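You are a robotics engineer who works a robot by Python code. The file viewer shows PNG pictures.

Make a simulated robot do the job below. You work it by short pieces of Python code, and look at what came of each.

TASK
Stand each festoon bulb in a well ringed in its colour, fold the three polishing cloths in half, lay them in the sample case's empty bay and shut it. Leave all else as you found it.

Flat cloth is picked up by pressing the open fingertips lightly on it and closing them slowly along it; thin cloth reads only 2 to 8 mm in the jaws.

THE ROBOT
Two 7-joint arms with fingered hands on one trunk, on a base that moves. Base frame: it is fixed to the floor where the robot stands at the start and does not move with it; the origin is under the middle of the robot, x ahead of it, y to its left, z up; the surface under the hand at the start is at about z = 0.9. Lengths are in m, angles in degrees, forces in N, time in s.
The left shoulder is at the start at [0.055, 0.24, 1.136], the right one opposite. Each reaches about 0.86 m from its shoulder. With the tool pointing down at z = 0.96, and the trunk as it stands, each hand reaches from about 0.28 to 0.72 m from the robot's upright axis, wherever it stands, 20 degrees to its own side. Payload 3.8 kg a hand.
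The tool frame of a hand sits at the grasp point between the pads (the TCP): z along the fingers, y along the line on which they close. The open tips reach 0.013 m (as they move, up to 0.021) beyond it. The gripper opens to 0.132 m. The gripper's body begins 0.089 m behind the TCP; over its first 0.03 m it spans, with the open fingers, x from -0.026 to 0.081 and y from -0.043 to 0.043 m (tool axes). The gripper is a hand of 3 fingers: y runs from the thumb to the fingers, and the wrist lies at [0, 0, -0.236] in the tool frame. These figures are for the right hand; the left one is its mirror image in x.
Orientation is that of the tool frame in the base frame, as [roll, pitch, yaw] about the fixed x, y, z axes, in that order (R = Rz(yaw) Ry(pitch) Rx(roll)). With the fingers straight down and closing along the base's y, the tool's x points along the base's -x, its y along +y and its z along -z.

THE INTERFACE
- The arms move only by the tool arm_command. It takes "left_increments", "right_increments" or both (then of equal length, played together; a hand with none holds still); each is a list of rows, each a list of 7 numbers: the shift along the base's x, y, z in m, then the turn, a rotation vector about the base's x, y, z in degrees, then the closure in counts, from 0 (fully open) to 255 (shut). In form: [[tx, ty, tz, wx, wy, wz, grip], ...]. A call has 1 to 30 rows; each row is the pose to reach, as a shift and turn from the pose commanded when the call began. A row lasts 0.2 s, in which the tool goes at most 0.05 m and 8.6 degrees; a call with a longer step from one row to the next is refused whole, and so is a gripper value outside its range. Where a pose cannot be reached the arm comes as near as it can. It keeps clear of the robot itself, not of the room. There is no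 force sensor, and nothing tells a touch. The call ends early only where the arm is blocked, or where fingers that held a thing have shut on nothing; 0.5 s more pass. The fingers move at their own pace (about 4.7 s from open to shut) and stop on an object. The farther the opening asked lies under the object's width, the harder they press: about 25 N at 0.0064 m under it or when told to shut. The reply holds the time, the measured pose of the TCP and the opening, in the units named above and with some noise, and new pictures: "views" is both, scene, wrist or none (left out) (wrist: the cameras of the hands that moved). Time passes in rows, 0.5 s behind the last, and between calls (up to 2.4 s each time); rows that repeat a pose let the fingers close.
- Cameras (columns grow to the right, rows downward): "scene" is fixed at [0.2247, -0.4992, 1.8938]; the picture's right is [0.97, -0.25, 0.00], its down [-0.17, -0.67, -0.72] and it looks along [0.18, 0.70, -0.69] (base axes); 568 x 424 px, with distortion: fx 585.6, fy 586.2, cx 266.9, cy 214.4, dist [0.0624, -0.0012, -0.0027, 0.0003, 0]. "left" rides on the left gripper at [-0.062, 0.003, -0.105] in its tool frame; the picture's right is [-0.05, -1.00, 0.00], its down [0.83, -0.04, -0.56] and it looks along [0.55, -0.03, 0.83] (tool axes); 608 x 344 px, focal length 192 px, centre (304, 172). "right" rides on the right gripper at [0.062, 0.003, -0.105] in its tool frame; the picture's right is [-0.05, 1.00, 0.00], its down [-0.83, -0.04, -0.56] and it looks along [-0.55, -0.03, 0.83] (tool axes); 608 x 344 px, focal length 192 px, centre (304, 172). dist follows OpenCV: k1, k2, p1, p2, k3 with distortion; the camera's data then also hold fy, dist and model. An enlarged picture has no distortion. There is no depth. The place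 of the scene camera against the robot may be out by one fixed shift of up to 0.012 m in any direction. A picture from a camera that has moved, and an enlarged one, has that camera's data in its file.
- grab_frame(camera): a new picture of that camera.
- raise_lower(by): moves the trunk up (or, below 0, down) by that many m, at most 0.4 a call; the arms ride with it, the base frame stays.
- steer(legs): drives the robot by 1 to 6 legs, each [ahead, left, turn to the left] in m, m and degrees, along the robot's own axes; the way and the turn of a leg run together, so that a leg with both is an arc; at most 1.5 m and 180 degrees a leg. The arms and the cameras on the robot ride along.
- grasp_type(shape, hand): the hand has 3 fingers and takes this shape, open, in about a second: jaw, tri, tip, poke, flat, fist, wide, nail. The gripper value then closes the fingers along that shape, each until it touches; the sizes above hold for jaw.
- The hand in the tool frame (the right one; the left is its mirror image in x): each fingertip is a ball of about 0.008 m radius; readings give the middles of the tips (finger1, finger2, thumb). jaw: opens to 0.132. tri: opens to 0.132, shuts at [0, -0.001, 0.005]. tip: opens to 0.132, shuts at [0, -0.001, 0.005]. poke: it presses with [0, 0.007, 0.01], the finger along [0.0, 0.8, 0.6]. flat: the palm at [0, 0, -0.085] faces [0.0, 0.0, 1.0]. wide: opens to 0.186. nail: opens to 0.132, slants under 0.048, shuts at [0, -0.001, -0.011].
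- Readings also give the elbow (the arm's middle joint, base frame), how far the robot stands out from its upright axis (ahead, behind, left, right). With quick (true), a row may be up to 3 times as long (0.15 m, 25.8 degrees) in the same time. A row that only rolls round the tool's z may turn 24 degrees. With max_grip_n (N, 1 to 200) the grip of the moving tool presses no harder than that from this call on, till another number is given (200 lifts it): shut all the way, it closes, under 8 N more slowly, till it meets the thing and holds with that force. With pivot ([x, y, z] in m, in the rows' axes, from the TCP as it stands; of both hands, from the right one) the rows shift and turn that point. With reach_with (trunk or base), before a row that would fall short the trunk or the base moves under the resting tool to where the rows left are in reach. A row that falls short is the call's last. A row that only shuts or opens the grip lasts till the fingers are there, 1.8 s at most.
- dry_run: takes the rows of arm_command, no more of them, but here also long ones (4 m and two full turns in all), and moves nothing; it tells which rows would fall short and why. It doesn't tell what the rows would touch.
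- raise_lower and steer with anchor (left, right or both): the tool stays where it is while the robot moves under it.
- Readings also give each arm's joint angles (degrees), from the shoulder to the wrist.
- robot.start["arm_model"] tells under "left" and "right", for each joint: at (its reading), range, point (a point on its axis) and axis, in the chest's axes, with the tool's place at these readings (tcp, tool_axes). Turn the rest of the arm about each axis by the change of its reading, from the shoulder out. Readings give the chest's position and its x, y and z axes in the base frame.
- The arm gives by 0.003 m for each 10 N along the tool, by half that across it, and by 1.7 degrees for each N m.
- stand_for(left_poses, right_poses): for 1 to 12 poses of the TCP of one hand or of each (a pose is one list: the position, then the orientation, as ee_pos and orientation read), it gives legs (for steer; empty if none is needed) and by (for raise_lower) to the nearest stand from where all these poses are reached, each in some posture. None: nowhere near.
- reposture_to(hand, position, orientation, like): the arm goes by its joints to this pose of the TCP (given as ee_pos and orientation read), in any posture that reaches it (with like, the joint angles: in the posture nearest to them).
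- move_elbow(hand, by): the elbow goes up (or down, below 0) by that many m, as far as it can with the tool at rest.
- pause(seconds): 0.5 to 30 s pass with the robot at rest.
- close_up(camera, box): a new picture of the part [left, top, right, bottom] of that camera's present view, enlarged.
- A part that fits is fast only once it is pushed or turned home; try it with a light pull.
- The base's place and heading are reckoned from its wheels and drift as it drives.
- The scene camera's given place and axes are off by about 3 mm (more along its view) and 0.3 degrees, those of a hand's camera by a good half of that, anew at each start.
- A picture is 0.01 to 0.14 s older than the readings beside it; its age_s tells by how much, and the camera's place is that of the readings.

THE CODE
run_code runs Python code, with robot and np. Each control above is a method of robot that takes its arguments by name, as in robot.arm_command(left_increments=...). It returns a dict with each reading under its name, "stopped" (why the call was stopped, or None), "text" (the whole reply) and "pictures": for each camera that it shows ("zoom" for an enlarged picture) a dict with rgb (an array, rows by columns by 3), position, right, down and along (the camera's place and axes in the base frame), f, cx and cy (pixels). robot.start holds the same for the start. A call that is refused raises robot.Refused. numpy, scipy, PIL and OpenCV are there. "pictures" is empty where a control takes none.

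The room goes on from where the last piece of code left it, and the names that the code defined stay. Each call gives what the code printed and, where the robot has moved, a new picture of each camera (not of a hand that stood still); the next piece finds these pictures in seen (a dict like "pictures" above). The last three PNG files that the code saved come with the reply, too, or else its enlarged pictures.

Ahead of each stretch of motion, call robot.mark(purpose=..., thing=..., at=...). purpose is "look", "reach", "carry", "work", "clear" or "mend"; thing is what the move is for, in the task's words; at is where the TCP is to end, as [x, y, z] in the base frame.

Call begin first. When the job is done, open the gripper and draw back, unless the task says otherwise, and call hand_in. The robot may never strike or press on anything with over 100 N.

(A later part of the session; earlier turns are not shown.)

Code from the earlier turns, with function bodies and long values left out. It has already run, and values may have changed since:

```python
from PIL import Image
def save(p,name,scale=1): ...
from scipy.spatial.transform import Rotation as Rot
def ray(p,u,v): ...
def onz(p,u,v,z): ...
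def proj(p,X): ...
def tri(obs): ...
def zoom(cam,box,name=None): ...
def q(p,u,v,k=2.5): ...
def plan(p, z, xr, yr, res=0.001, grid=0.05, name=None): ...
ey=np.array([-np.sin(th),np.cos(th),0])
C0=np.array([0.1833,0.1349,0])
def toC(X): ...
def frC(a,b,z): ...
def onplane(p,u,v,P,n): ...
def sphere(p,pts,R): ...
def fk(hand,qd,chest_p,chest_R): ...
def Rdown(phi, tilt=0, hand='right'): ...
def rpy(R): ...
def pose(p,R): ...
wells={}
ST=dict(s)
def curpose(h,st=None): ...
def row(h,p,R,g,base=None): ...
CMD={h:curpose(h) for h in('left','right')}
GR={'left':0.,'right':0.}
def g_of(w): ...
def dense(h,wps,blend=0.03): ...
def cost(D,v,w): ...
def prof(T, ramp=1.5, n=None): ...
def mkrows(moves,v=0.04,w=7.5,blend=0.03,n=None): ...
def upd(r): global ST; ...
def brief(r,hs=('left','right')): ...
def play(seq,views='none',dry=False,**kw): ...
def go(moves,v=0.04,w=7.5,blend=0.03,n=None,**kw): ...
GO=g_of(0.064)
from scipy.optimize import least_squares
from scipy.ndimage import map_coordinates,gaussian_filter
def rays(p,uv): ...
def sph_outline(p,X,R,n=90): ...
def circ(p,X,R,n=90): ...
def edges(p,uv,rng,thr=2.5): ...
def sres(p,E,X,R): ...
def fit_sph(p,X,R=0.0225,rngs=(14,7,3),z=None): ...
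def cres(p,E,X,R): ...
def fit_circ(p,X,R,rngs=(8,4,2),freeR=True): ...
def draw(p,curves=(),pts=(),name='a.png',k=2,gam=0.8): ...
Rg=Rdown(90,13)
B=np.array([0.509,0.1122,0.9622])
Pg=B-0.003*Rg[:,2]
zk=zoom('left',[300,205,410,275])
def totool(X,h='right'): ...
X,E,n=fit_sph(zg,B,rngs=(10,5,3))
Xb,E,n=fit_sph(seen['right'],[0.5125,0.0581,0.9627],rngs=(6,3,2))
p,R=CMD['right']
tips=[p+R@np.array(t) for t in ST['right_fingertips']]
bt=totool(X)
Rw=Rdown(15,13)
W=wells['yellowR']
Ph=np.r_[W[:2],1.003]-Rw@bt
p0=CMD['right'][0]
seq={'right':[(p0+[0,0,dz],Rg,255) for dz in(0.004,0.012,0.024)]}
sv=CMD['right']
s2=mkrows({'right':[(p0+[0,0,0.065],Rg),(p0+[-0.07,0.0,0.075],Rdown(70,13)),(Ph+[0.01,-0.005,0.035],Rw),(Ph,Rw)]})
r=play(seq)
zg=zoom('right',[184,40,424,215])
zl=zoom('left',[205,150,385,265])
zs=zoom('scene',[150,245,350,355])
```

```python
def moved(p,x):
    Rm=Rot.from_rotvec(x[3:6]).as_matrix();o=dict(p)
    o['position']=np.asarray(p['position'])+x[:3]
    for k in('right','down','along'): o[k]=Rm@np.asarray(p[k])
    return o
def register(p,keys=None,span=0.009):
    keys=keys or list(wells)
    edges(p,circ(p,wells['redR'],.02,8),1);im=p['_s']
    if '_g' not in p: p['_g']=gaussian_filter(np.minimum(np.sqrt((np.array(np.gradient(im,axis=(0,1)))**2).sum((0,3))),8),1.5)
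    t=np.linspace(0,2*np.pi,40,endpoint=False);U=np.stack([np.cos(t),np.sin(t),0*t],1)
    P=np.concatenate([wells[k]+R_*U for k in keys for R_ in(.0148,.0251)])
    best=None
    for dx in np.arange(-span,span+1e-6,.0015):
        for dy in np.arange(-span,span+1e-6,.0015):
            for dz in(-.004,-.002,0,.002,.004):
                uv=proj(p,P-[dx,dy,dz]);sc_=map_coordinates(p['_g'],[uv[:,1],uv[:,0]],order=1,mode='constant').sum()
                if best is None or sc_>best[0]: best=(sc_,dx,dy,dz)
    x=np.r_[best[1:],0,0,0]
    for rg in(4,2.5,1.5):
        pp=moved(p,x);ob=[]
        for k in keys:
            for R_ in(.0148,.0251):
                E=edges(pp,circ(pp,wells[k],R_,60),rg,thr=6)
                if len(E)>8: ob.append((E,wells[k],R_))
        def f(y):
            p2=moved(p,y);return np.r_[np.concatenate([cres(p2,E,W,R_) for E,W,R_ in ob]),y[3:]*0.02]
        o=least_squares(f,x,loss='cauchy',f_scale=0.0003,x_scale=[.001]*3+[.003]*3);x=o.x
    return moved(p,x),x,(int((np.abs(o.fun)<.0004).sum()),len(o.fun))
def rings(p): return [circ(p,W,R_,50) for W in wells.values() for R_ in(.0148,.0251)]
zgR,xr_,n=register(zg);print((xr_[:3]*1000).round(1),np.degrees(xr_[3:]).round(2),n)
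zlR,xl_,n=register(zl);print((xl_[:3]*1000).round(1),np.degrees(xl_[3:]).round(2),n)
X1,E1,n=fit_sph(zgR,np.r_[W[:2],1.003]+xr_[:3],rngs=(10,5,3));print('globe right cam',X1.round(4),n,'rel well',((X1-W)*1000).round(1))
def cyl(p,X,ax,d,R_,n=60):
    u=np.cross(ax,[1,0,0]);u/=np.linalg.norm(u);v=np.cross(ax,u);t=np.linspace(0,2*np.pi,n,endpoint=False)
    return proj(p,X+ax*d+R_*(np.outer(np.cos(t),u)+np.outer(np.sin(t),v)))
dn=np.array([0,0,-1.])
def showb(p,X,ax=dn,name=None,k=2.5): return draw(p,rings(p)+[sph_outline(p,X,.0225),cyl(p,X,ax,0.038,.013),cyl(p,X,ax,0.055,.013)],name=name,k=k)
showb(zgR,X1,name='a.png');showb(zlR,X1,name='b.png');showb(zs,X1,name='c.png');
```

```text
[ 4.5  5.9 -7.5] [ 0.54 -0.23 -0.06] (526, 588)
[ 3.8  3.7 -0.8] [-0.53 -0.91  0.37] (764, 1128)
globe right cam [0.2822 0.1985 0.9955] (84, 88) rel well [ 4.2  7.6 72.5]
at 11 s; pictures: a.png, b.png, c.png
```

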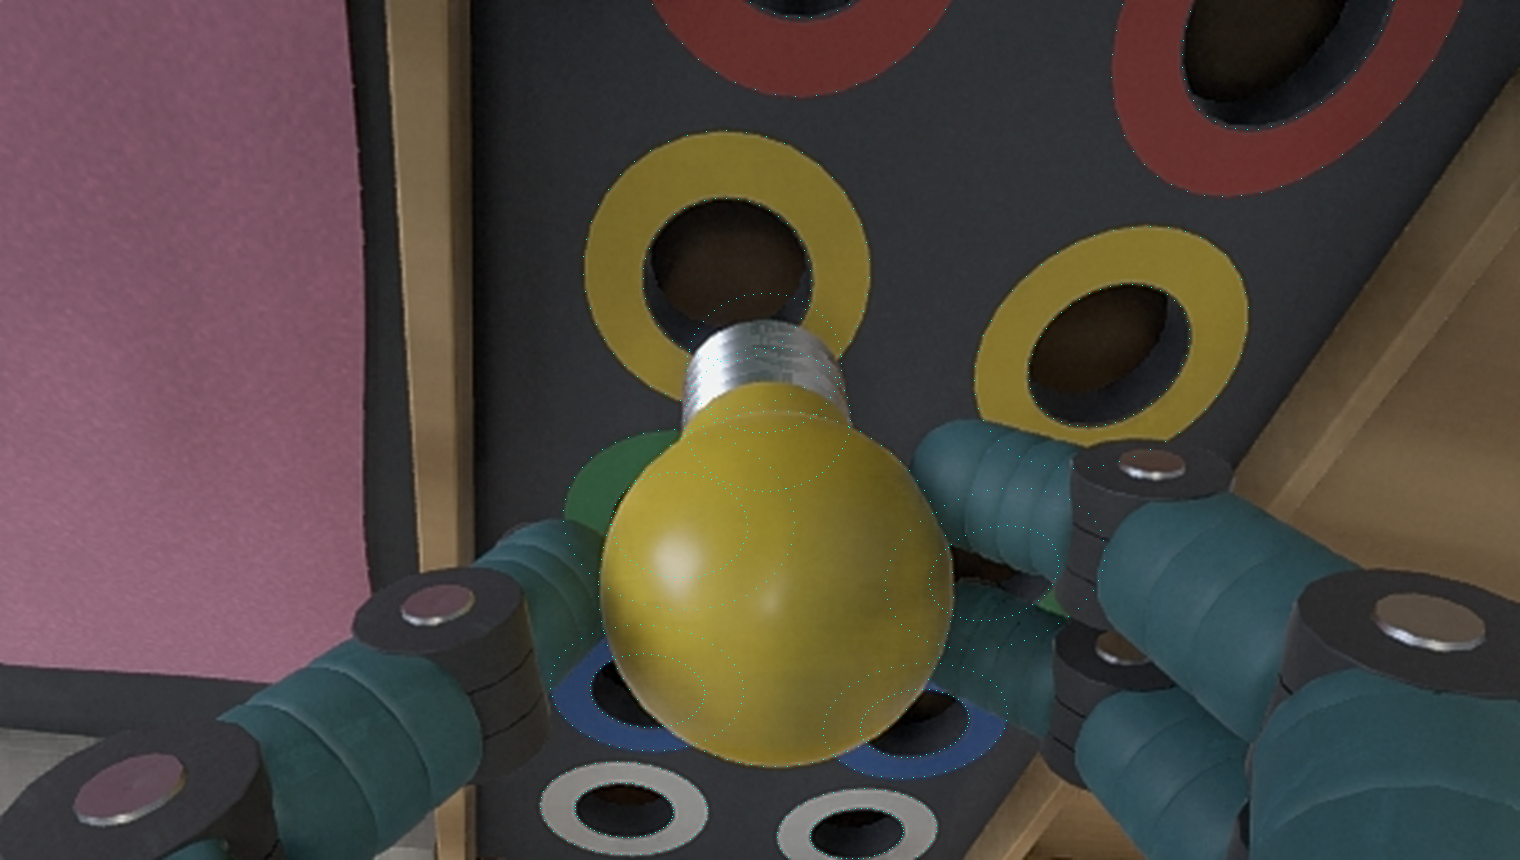

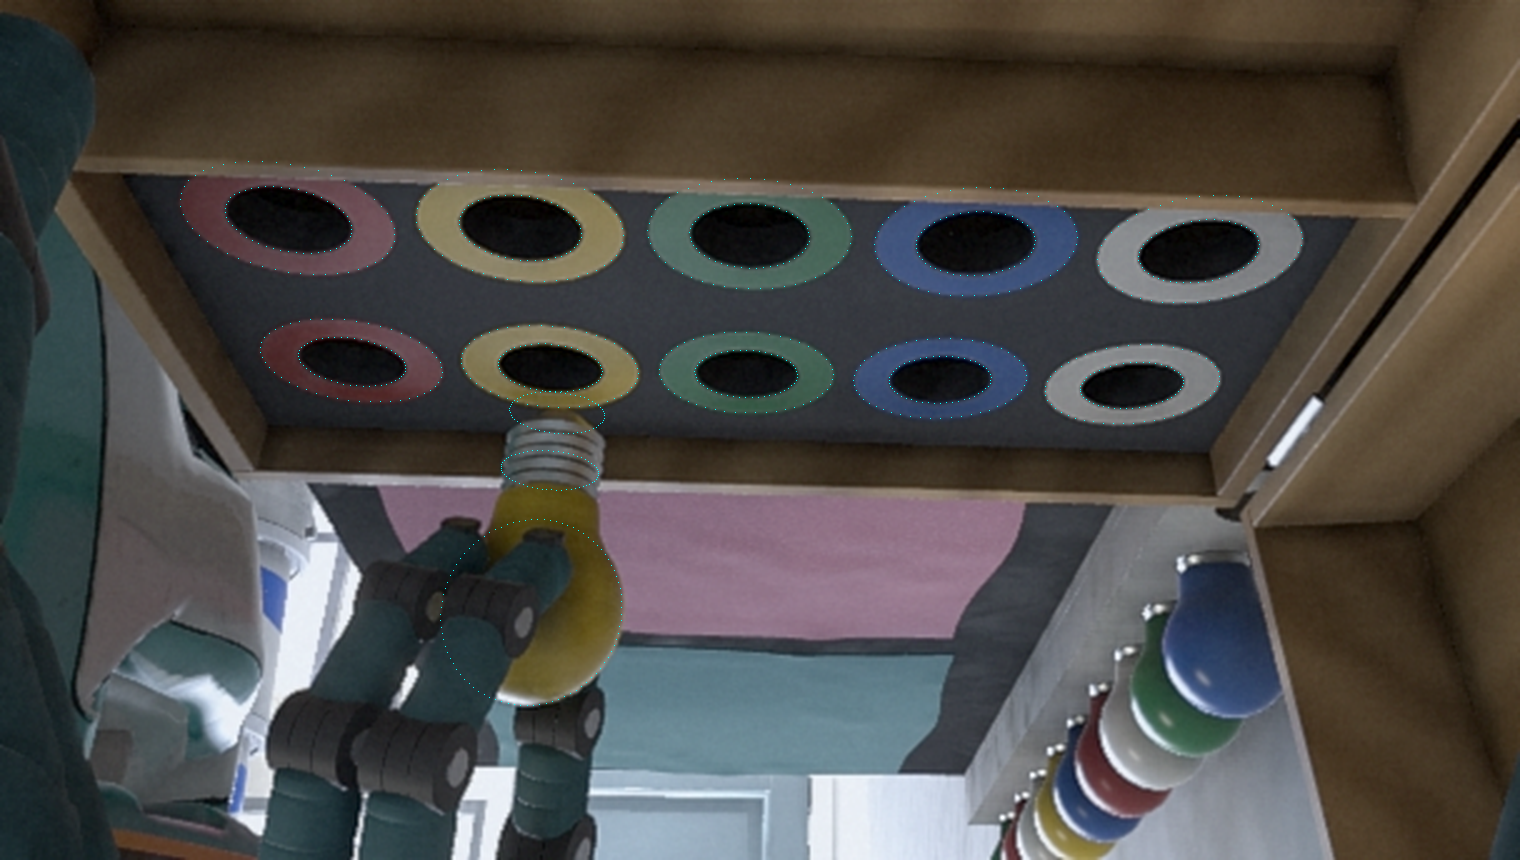

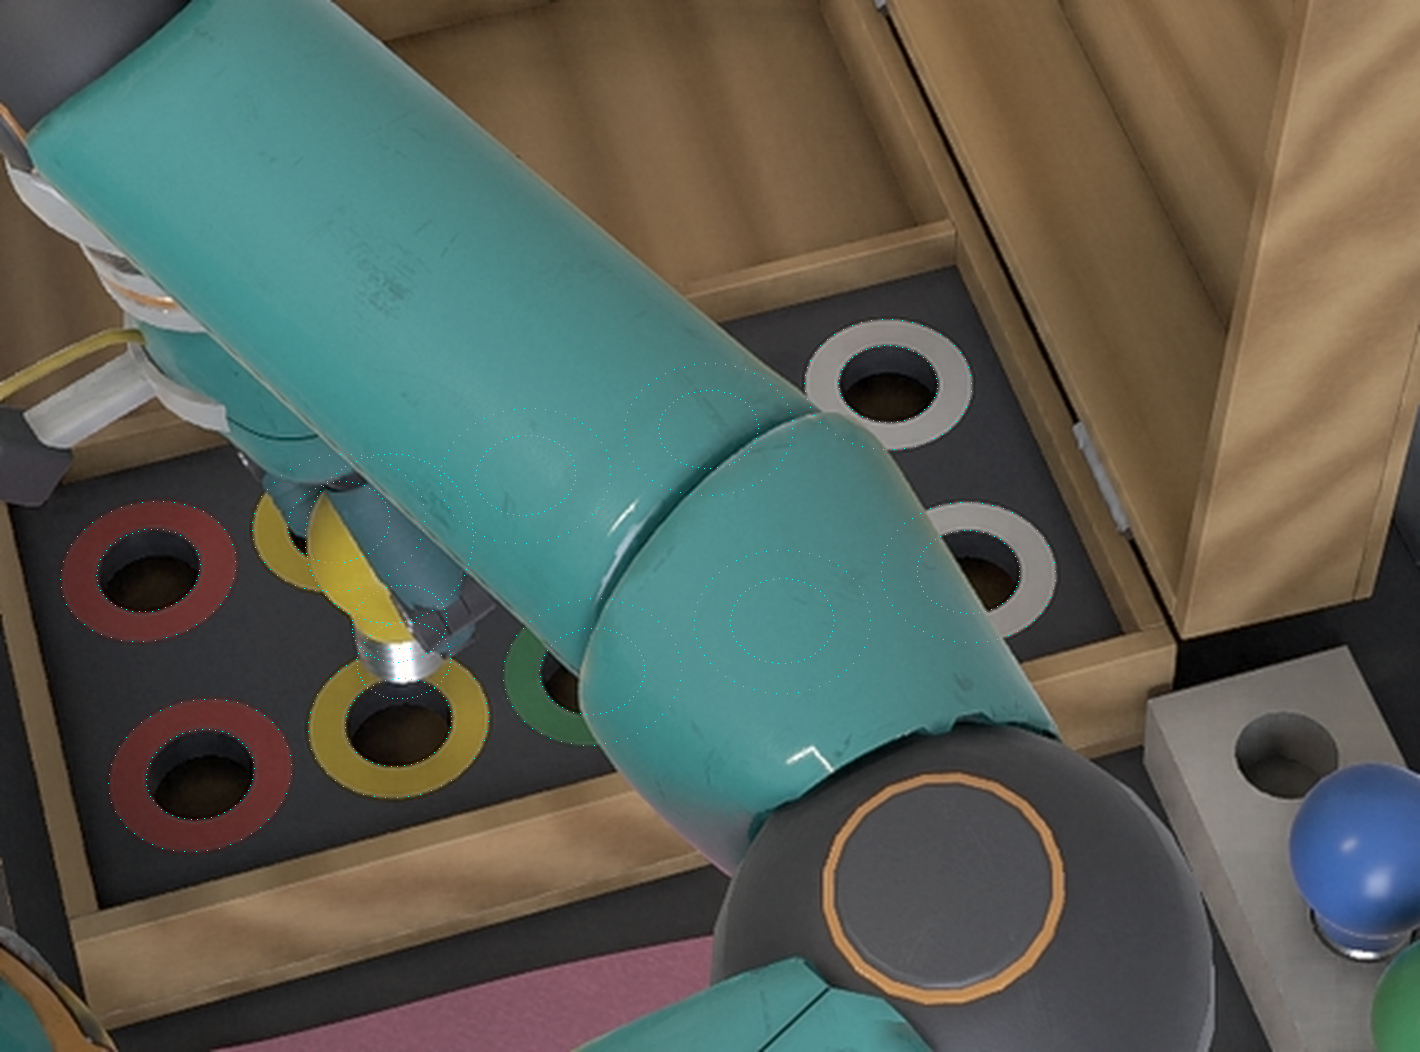

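```python
from scipy.spatial import ConvexHull
def axis_of(t): a=np.array([t[0],t[1],-1.]);return a/np.linalg.norm(a)
def base_hull(p,X,t,d1=0.046,rb=0.013,d0=0.028):
    ax=axis_of(t);P=np.r_[cyl(p,X,ax,d0,rb,120),cyl(p,X,ax,d1,rb,120)];return ConvexHull(P),P
def base_pts(p,X,t,d1=0.046,rb=0.013,dmin=0.033,n=90):
    H,P=base_hull(p,X,t,d1,rb);V=P[H.vertices];V=np.r_[V,V[:1]];L=np.r_[0,np.cumsum(np.linalg.norm(np.diff(V,axis=0),axis=1))]
    u=np.linspace(0,L[-1],n,endpoint=False);return np.stack([np.interp(u,L,V[:,0]),np.interp(u,L,V[:,1])],1)
def fit_base(ps,X,free=False,d1=0.046,rb=0.013):
    x=np.array([0,0,d1,rb])
    for rg in(5,3,2):
        ob=[]
        for p in ps:
            E=edges(p,base_pts(p,X,x[:2],x[2],x[3]),rg,thr=8)
            c0=proj(p,X+axis_of(x[:2])*0.031)[0];c1=proj(p,X+axis_of(x[:2])*x[2])[0];dv=(c1-c0)/np.linalg.norm(c1-c0)
            al=(E-c0)@dv;side=np.abs((E-c0)@np.array([dv[1],-dv[0]]));rpx=x[3]*p['f']/((X-p['position'])@p['along'])
            keep=(al>0)&(sres(p,E,X,.0225)>0.001)
            if p is not ps[0]: keep&=(al<np.linalg.norm(c1-c0))
            ob.append((p,E[keep]))
        def f(y):
            out=[]
            for p,E in ob:
                H,_=base_hull(p,X,y[:2],y[2],y[3]);out.append((E@H.equations[:,:2].T+H.equations[:,2]).max(1)*((X-p['position'])@p['along'])/p['f'])
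            k=0.3 if free else 20
            return np.r_[np.concatenate(out),k*(y[2]-d1),k*(y[3]-rb)]
        o=least_squares(f,x,loss='cauchy' if free else 'soft_l1',f_scale=0.0003,x_scale=[.02,.02,.001,.001],diff_step=None);x=o.x
    return x,ob,(int((np.abs(o.fun)<.0004).sum()),len(o.fun))
xb,ob,n=fit_base([zgR,zlR],X1,True);print(xb.round(4),n,'base rel well',((X1+axis_of(xb[:2])*xb[2]-W)*1000).round(1))
def crop(I,c,k,w=260): u,v=(c+.5)*k;return I.crop((int(u-w),int(v-w),int(u+w),int(v+w)))
def showfit(ob,X,xb,name='a.png'):
    T=Image.new('RGB',(520*len(ob),520))
    for i,(p,E) in enumerate(ob):
        k=3 if i==0 else 4
        I=draw(p,rings(p)+[sph_outline(p,X,.0225),base_pts(p,X,xb[:2],xb[2],xb[3])],[E],name=None,k=k);T.paste(crop(I,proj(p,X+dn*0.04)[0],k),(520*i,0))
    T.save(name)
showfit(ob,X1,xb)
```

```text
[ 0.0071 -0.0088  0.0468  0.013 ] (66, 70) base rel well [ 4.5  7.2 25.7]
at 11 s; pictures: a.png
```

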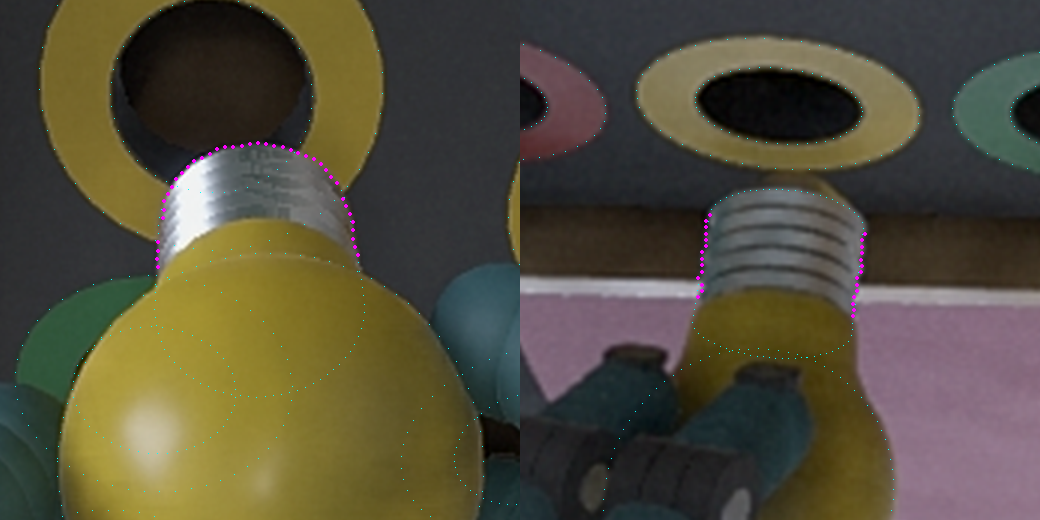

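```python
cv=[circ(zgR,wells[k]-[0,0,d],.0148,70) for k in('yellowR','yellowL','redL') for d in(0.012,0.018)]
draw(zgR,cv,k=2.5,gam=0.5)
z6=zoom('left',[240,185,330,240]);z6R=moved(z6,xl_)
ax=axis_of(xb[:2])
draw(z6R,[cyl(z6R,X1,ax,.0468,.013),cyl(z6R,X1,ax,.055,.006)]+rings(z6R),name='b.png',gam=.55);
for uv in[(300,135),(600,148),(900,163)]:
    print(onplane(zlR,uv[0]/2,0,C0,ey) if 0 else '',end='')
zb=zoom('left',[205,135,385,237]);zbR=moved(zb,xl_)
print([toC(onplane(zbR,u/2,v/2,C0+0.1685*ey,ey)).round(4) for u,v in[(300,139),(600,149),(900,160),(600,271)]])
```

```text
[array([0.0774, 0.1685, 0.9023]), array([0.1534, 0.1685, 0.9016]), array([0.231 , 0.1685, 0.9013]), array([0.1547, 0.1685, 0.9396])]
at 11 s; pictures: a.png, b.png
```

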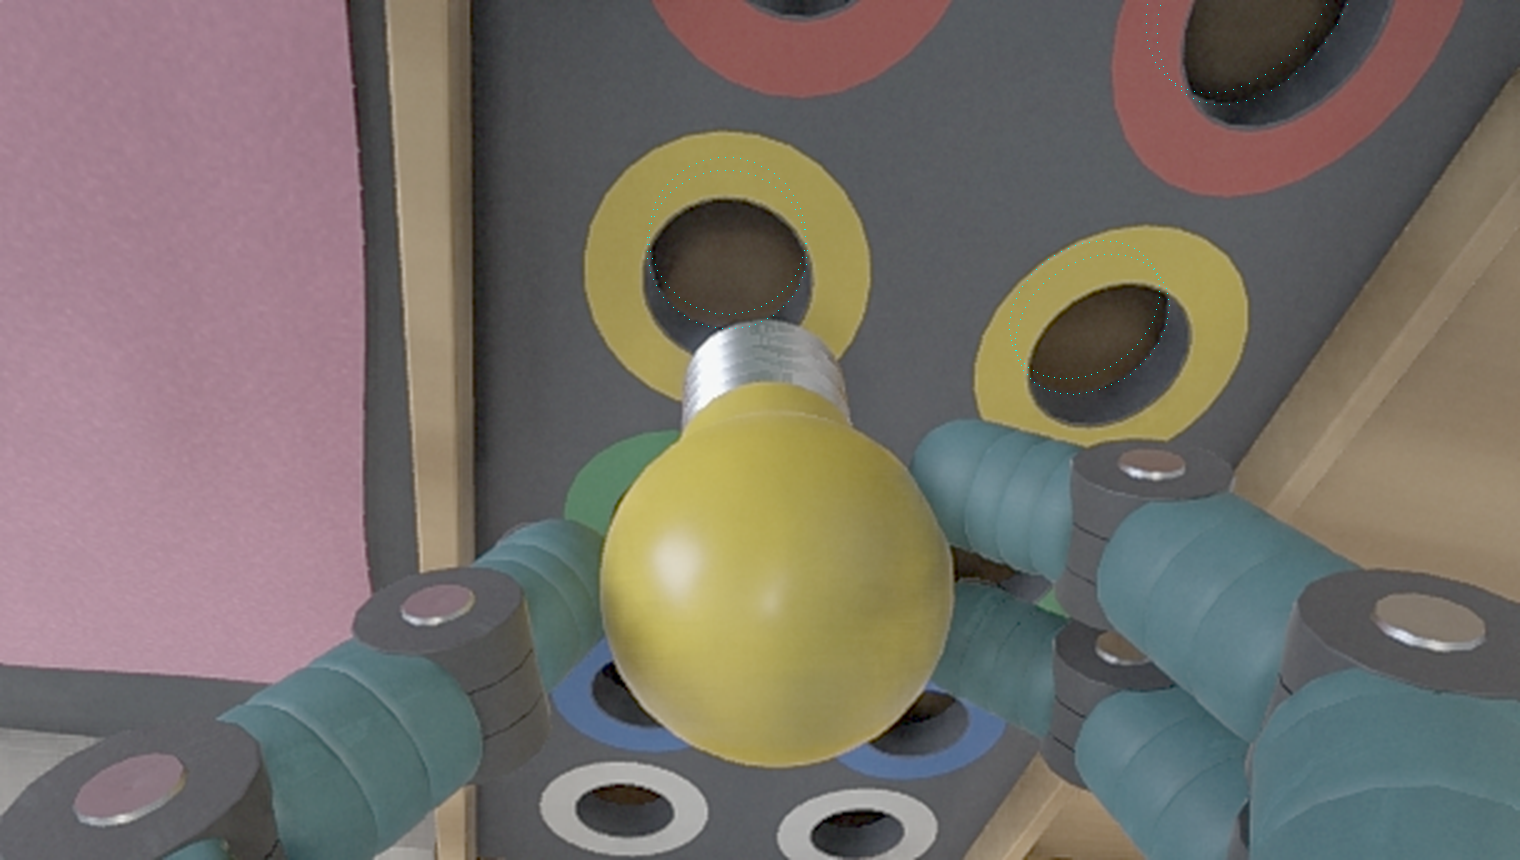

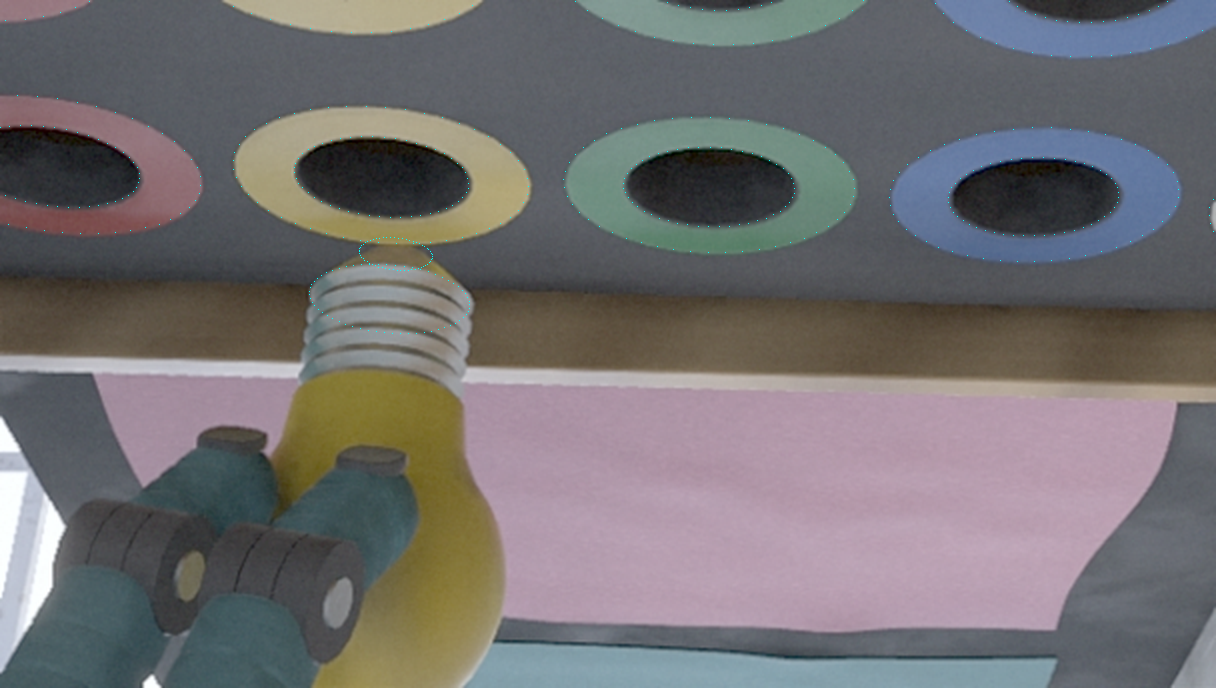

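```python
def insert_rows(X,xb,W,zc=0.034):
    p0,R=CMD['right'];base=X+axis_of(xb[:2])*0.045
    d=np.r_[(W-(0.75*base+0.25*X))[:2],W[2]+zc-X[2]]
    L=[];H=-d[2]
    for f,dz in((.5,.15),(1,.35),(1,.55),(1,.75),(1,.92),(1,1)):
        L.append((p0+[d[0]*f,d[1]*f,-H*dz],R,255))
    return L
L=insert_rows(X1,xb,W)
robot.mark(purpose='carry',thing='yellow festoon bulb',at=L[-1][0].tolist())
r=play({'right':L})
zg=zoom('right',[184,40,424,215]);zgR,xr2,n=register(zg);print((xr2[:3]*1000).round(1),n)
X2,E1,n=fit_sph(zgR,W+[0,0,.034],rngs=(10,5,3));print('rel well',((X2-W)*1000).round(1),n)
save(zg,'a.png',2);z6=zoom('left',[225,165,345,235]);save(z6,'b.png',2)
```

```text
right t 12.2 [0.2737 0.1816 0.966 ] err mm [ 0.1 -0.6  0.1] deg 0.2 w 0.0372 q [119.8, 6.6, -70.9, 103.2, 84.5, -92.4, 13.2] elb [0.3561, -0.1031, 1.196]
[ 4.4  6.1 -7.6] (378, 402)
rel well [ 0.9 -0.  34.2] (86, 88)
at 12 s; pictures: scene, right, a.png, b.png
```

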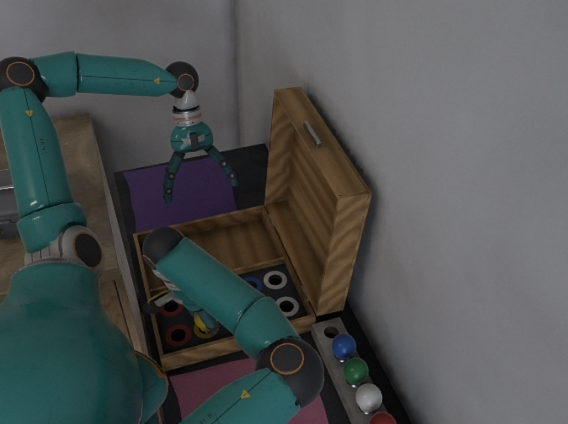

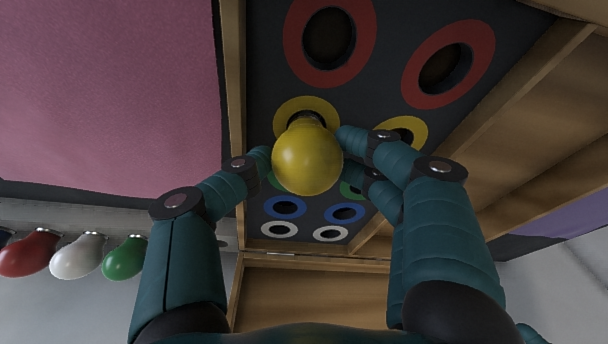

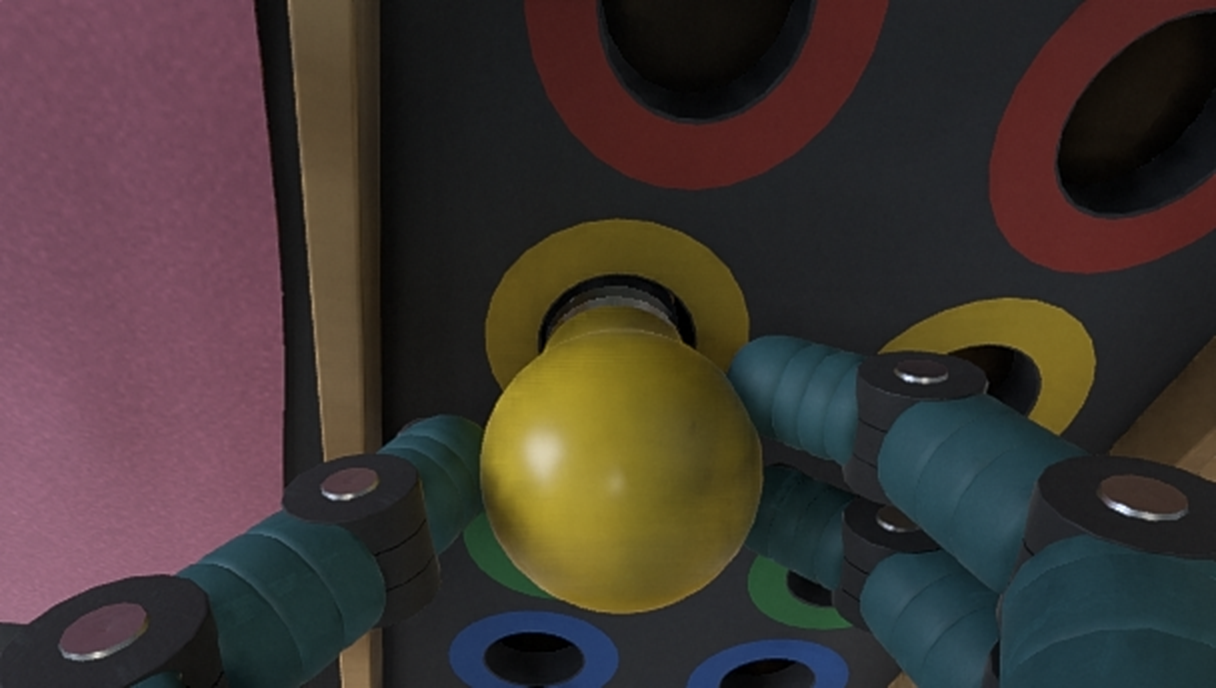

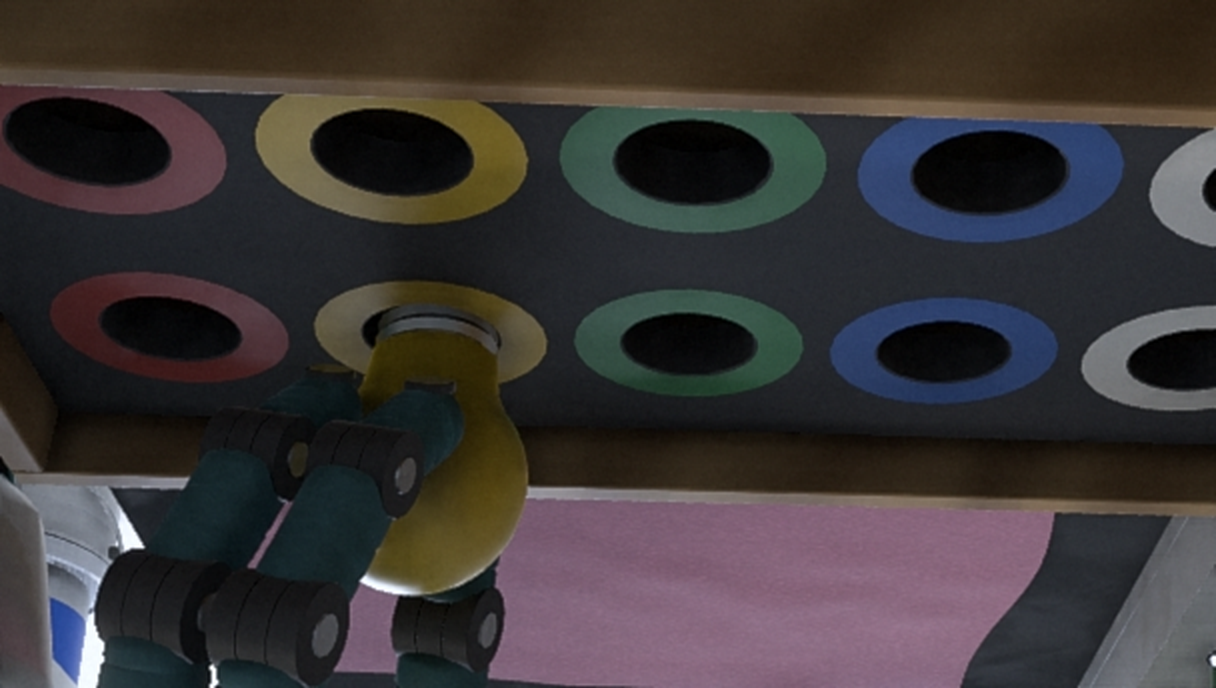

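```python
GREL=g_of(0.058)
def chain(*parts):
    # parts: lists of explicit rows, or (waypoints, kwargs) tuples; right or left hand given by H
    h=chain.h;sv=(CMD[h],GR[h]);L=[]
    for pt in parts:
        L+= pt if isinstance(pt,list) else mkrows({h:pt[0]},**pt[1])[h]
        CMD[h]=(np.array(L[-1][0]),L[-1][1]);GR[h]=L[-1][2]
    CMD[h],GR[h]=sv;return {h:L}
chain.h='right'
def rack(i): return np.array([0.509,0.1118,0.9633])-ey*0.0541*i
def release_to(i,name,tilt=13):
    p0,R=CMD['right']
    robot.mark(purpose='clear',thing='festoon bulb',at=(p0+[0,0,.045]).tolist())
    Rg=Rdown(90,tilt);H=rack(i)+[0,0,0.052]
    up=[(p0,R,GREL),(p0+[0,0,.008],R,GREL),(p0+[0,0,.024],R,GREL)]
    mid=np.array([min(0.45,(p0[0]+H[0])/2+0.02),min(0.10,(p0[1]+H[1])/2),1.04])
    seq=chain(up,([(p0+[0,0,.065],R),(mid,Rdown(65,tilt),GO),(H+[0,0,.012],Rg,GO),(H,Rg,GO)],dict(v=0.045,w=8)))
    robot.mark(purpose='reach',thing=name+' festoon bulb',at=(rack(i)+[0,0,.003]).tolist())
    return play(seq)
def meas_rack(i):
    z=zoom('right',[194,30,414,175])
    X,E,n=fit_sph(z,rack(i),rngs=(16,8,4,3))
    print('bulb',i,X.round(4),'vs model mm',((X-rack(i))*1000).round(1),n)
    draw(z,[sph_outline(z,X,.0225)],k=1.5,name='a.png');return X,n
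release_to(1,'blue');B,n=meas_rack(1)
```

```text
right t 16.5 [0.512  0.0577 1.0148] err mm [-0.3 -0.1 -0.5] deg 0.3 w 0.0631 q [106.6, 31.1, -58.6, 77.7, 93.9, -92.9, -113.2] elb [0.3859, -0.255, 1.168]
bulb 1 [0.5116 0.0582 0.9623] vs model mm [-0.7  0.4 -1. ] (77, 87)
at 17 s; pictures: scene, right, a.png
```

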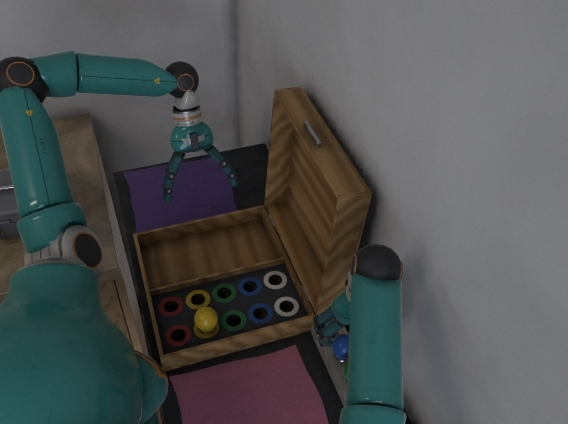

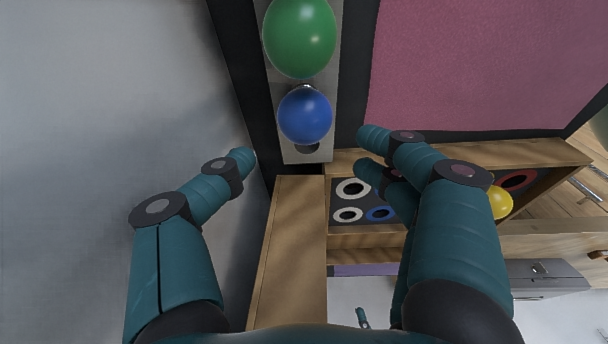

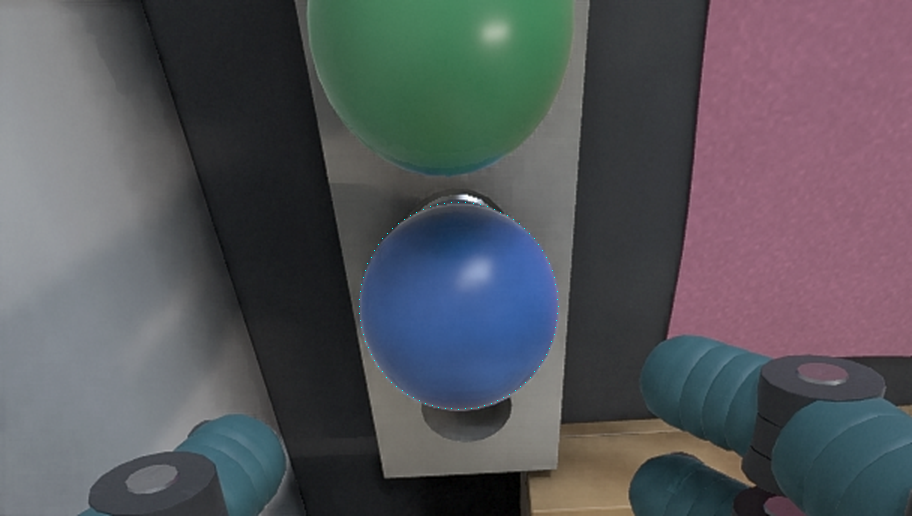

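```python
OFF=np.array([0.0044,0.0070,-0.0075]);BT=np.array([0,0.001,0.0020])
def pick(B,name):
    p0,Rg=CMD['right'];Pg=B-Rg@BT
    robot.mark(purpose='reach',thing=name+' festoon bulb',at=Pg.tolist())
    H=p0[2]-Pg[2];L=[(np.r_[p0[:2]+(Pg-p0)[:2]*f,p0[2]-H*dz],Rg,GO) for f,dz in((.6,.15),(1,.42),(1,.7),(1,.92),(1,1))]+[(Pg,Rg,255)]
    r=play({'right':L},max_grip_n=8)
    z=zoom('right',[184,60,424,215]);X,E,n=fit_sph(z,B,rngs=(10,5,3));p,R=curpose('right')
    bt=R.T@(X-p);print('in hand',(bt*1000).round(1),n,r['right_fingertips'])
    ok=0.034<r['right_gripper_width']<0.046 and np.linalg.norm(bt-BT)<0.004
    return bt,ok
def carry(key,bt,name,phi=15,tilt=13,dry=False):
    p0,Rg=CMD['right'];W=wells[key];Rw=Rdown(phi,tilt)
    Ph=W+[0,0,0.068]-OFF-Rw@bt
    up=[(p0+[0,0,dz],Rg,255) for dz in(0.004,0.013,0.028)]
    zt=1.062
    mid=np.array([min(0.445,(p0[0]+Ph[0])/2+0.02),min(0.10,(p0[1]+Ph[1])/2),zt])
    seq=chain(up,([(np.r_[p0[:2],zt-0.02],Rg),(mid,Rdown(90-(90-phi)*0.45,tilt)),(np.r_[Ph[:2],zt],Rw),(Ph,Rw)],dict(v=0.045,w=8)))
    seq['right'].append(seq['right'][-1]) if 0 else None
    d=robot.dry_run(right_increments=[row('right',*x,base=CMD['right']) for x in seq['right'][:30]])
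    if dry or 'every row' not in d['text']: print(d['text']);return False
    robot.mark(purpose='carry',thing=name+' festoon bulb',at=(Ph-[0,0,.034]).tolist())
    play(seq);return True
def meas_well(key):
    global OFF
    W=wells[key]
    zg=zoom('right',[164,20,444,215]);zgR,xr2,n1=register(moved(zg,np.r_[OFF*[1,1,1],0,0,0]),span=0.0045)
    X,E,n2=fit_sph(zgR,W+[0,0,.068],rngs=(14,7,3))
    c=proj(zlR0,W+[0,0,.03])[0];box=[int(c[0]-55),int(c[1]-38),int(c[0]+55),int(c[1]+32)]
    z6=zoom('left',box);z6R=dict(z6);z6R.update({k:zlR0[k] for k in('position','right','down','along')})
    xb,ob,n3=fit_base([zgR,z6R],X,False,d1=0.0468)
    showfit(ob,X,xb,'b.png')
    p,R=curpose('right');e=CMD['right'][0]-p
    print('reg',(xr2[:3]*1000).round(1),n1,'globe',((X-W)*1000).round(1),n2,'lean deg',np.degrees(xb[:2]).round(1),n3,'lag',(e*1000).round(1))
    return X+e*0.7,xb
zlR0=dict(seen['left']) if 'left' in seen else dict(robot.grab_frame(camera='left')['pictures']['left'])
zlR0.update({k:zlR[k] for k in('position','right','down','along')})
bt,ok=pick(B,'blue')
if ok and carry('blueR',bt,'blue'): X,xb=meas_well('blueR')
```

```text
right t 19.4 [0.5125 0.058  0.9636] err mm [-0.1  0.2 -0.6] deg 0.3 w 0.0372 q [101.7, 30.6, -60.5, 79.7, 90.1, -89.1, -113.2] elb [0.3859, -0.2601, 1.1391]
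in hand [0.4 1.5 0.3] (72, 84) [[0.011, 0.027, 0.0054], [-0.0119, 0.028, 0.0048], [-0.0003, -0.0275, 0.0038]]
right t 23.2 [0.3869 0.1897 0.9983] err mm [ 0.2  0.3 -0.6] deg 0.2 w 0.037 q [119.8, 10.8, -69.1, 85.5, 85.4, -92.0, -8.3] elb [0.3629, -0.1239, 1.2039]
reg [ 0.2 -1.3 -0.2] (321, 327) globe [ 0.6  0.5 68.7] (53, 66) lean deg [ 1.9 -0.4] (59, 64) lag [-0.2 -0.3  0.6]
at 23 s; pictures: scene, right, b.png
```

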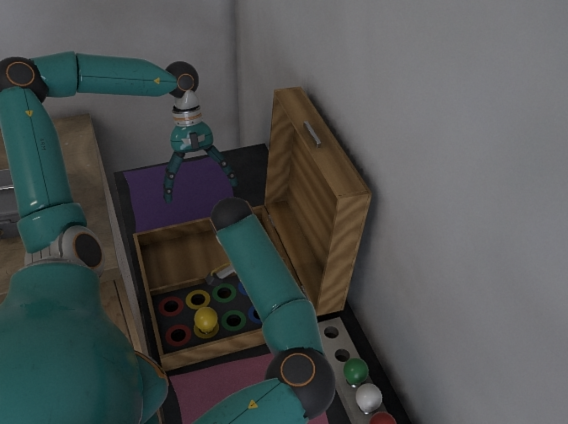

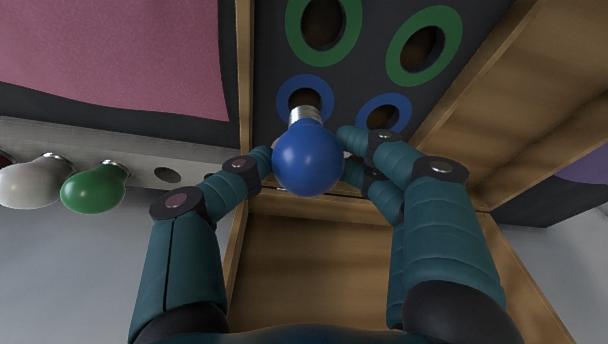

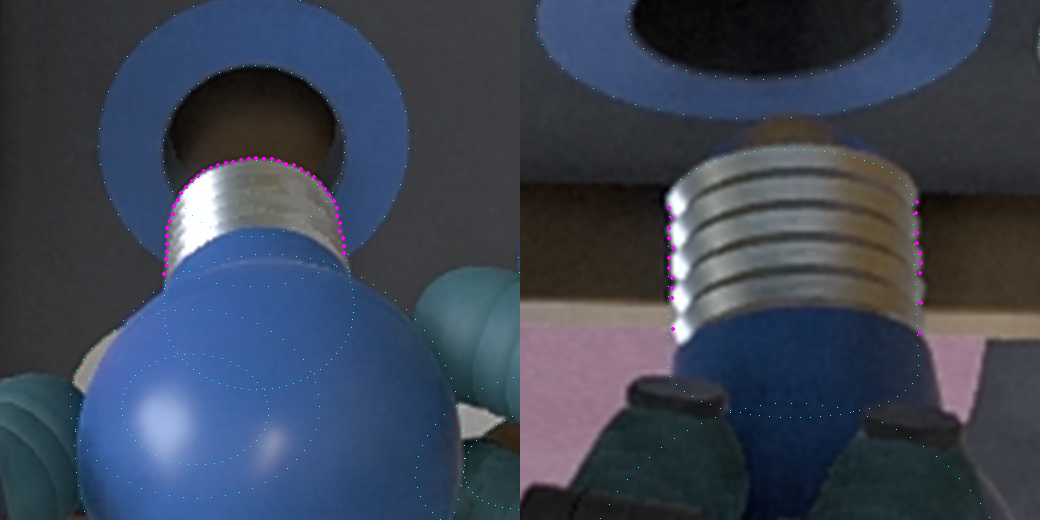

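```python
def seat(X,xb,key,name):
    W=wells[key];L=insert_rows(X,xb,W,0.0335)
    robot.mark(purpose='carry',thing=name+' festoon bulb',at=L[-1][0].tolist())
    r=play({'right':L})
    zg=zoom('right',[164,20,444,215]);zgR,xr2,n=register(moved(zg,np.r_[OFF,0,0,0]),span=0.0045)
    X2,E1,n2=fit_sph(zgR,W+[0,0,.034],rngs=(10,5,3));d=X2-W;print('seated',(d*1000).round(1),n,n2)
    draw(zgR,[sph_outline(zgR,X2,.0225)],name='c.png',k=1.3)
    return np.linalg.norm(d[:2])<0.004 and d[2]<0.037 and not r.get('stopped')
def cycle(prevkey,prevname,i,name,key,phi=15,tilt=13):
    global X,xb,B,bt
    if not seat(X,xb,prevkey,prevname): print('NOT SEATED');return
    r=release_to(i,name,tilt)
    if r.get('stopped'): return
    B,n=meas_rack(i)
    if n[0]<45 or np.linalg.norm(B-rack(i))>0.006: print('CHECK BULB');return
    bt,ok=pick(B,name)
    if not ok: print('CHECK GRIP');return
    if carry(key,bt,name,phi,tilt): X,xb=meas_well(key)
cycle('blueR','blue',2,'green','greenR')
```

```text
right t 24.9 [0.3851 0.1895 0.9634] err mm [-0.   0.1  0.1] deg 0.2 w 0.037 q [116.5, 10.1, -71.7, 87.0, 82.4, -89.7, -6.9] elb [0.366, -0.1251, 1.184]
seated [-0.1  0.5 33. ] (284, 295) (79, 85)
right t 29.3 [0.5157 0.0039 1.0146] err mm [ 0.1  0.1 -0.7] deg 0.4 w 0.0631 q [104.1, 39.5, -58.6, 84.0, 96.0, -92.7, -115.3] elb [0.379, -0.3032, 1.1699]
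bulb 2 [0.5146 0.0044 0.9619] vs model mm [-1.   0.6 -1.4] (59, 77)
right t 32.2 [0.5159 0.0044 0.9636] err mm [ 0.3  0.4 -0.3] deg 0.4 w 0.0374 q [99.2, 38.9, -60.4, 86.0, 92.0, -88.8, -115.4] elb [0.3781, -0.3079, 1.14]
in hand [0.6 1.5 0.4] (75, 83) [[0.0124, 0.0277, 0.0049], [-0.0126, 0.0272, 0.0052], [0.0006, -0.0266, 0.004]]
right t 36.2 [0.3309 0.1864 0.9986] err mm [ 0.3  0.4 -0.4] deg 0.4 w 0.0372 q [122.2, 10.8, -70.3, 95.0, 87.9, -90.8, 2.1] elb [0.3591, -0.1199, 1.22]
reg [ 0.5 -1.   0.1] (357, 384) globe [ 1.3  0.9 68.5] (71, 81) lean deg [1.1 0.8] (66, 70) lag [-0.3 -0.4  0.4]
at 36 s; pictures: scene, right, c.png, a.png, b.png
```

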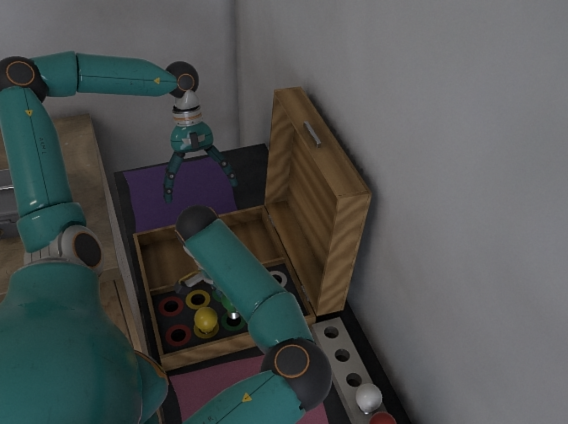

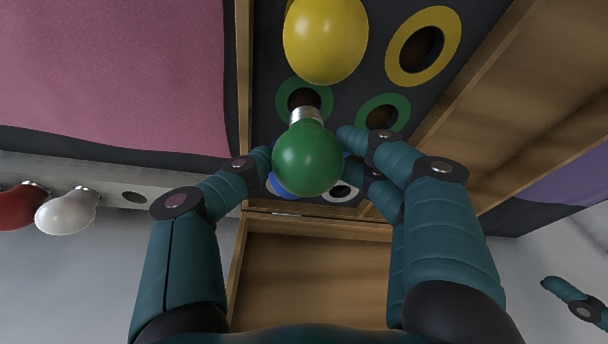

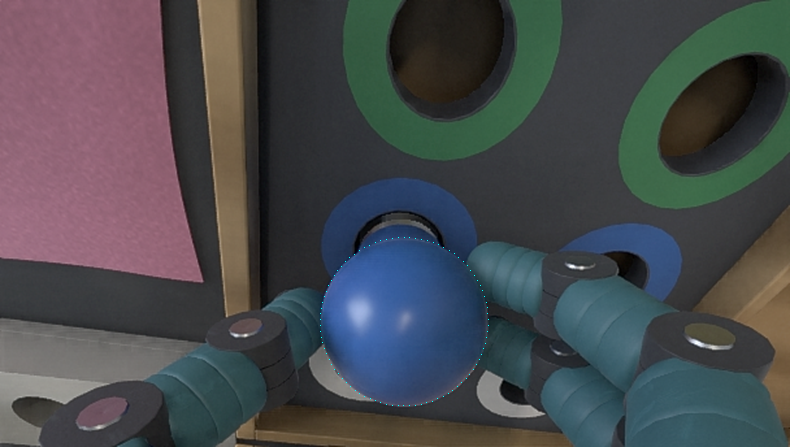

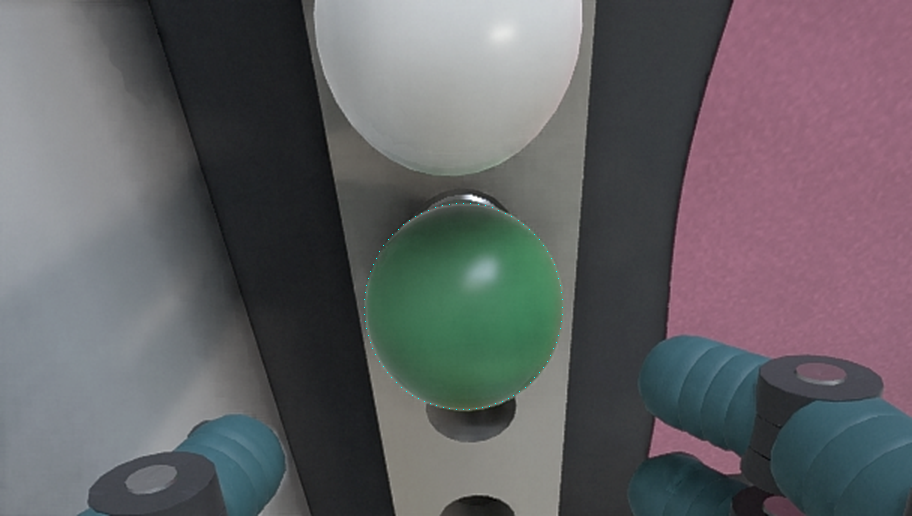

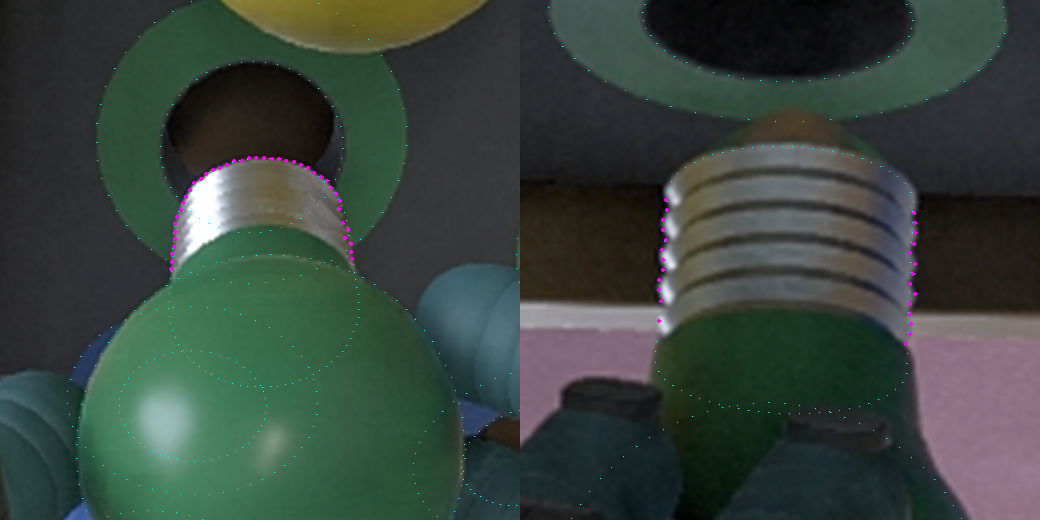

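```python
BT=np.array([0,0.001,0.003])
cycle('greenR','green',3,'white','whiteR')
```

```text
right t 37.7 [0.3293 0.1851 0.9632] err mm [ 0.4  0.1 -0.5] deg 0.3 w 0.0372 q [119.2, 9.8, -73.4, 96.5, 84.5, -88.6, 3.6] elb [0.362, -0.1199, 1.1991]
seated [-0.4 -0.1 33.3] (250, 269) (80, 83)
right t 42.0 [ 0.5192 -0.0505  1.0156] err mm [ 0.4 -0.3  0.3] deg 0.2 w 0.0631 q [102.5, 47.5, -58.6, 87.8, 99.0, -93.0, -119.2] elb [0.3661, -0.3471, 1.1719]
bulb 3 [ 0.5174 -0.0501  0.9631] vs model mm [-1.4  0.1 -0.2] (82, 87)
right t 45.0 [ 0.5184 -0.051   0.9658] err mm [-0.1 -0.3 -0.2] deg 0.3 w 0.0381 q [97.5, 47.1, -60.0, 90.0, 95.0, -89.0, -119.2] elb [0.3651, -0.3529, 1.144]
in hand [-0.8  1.2  3.1] (78, 87) [[0.0119, 0.0263, 0.0048], [-0.0118, 0.0283, 0.0052], [0.0002, -0.0281, 0.0043]]
right t 48.8 [0.441  0.193  1.0015] err mm [-0.1  0.3  0.2] deg 0.0 w 0.0381 q [121.3, 10.6, -71.7, 74.1, 87.1, -88.9, -18.9] elb [0.3611, -0.121, 1.2111]
reg [ 0.9 -1.3 -0.1] (259, 269) globe [ 1.6  0.3 68.7] (84, 88) lean deg [ 1.3 -0.7] (59, 64) lag [ 0.1 -0.3 -0.2]
at 49 s; pictures: scene, right, c.png, a.png, b.png
```

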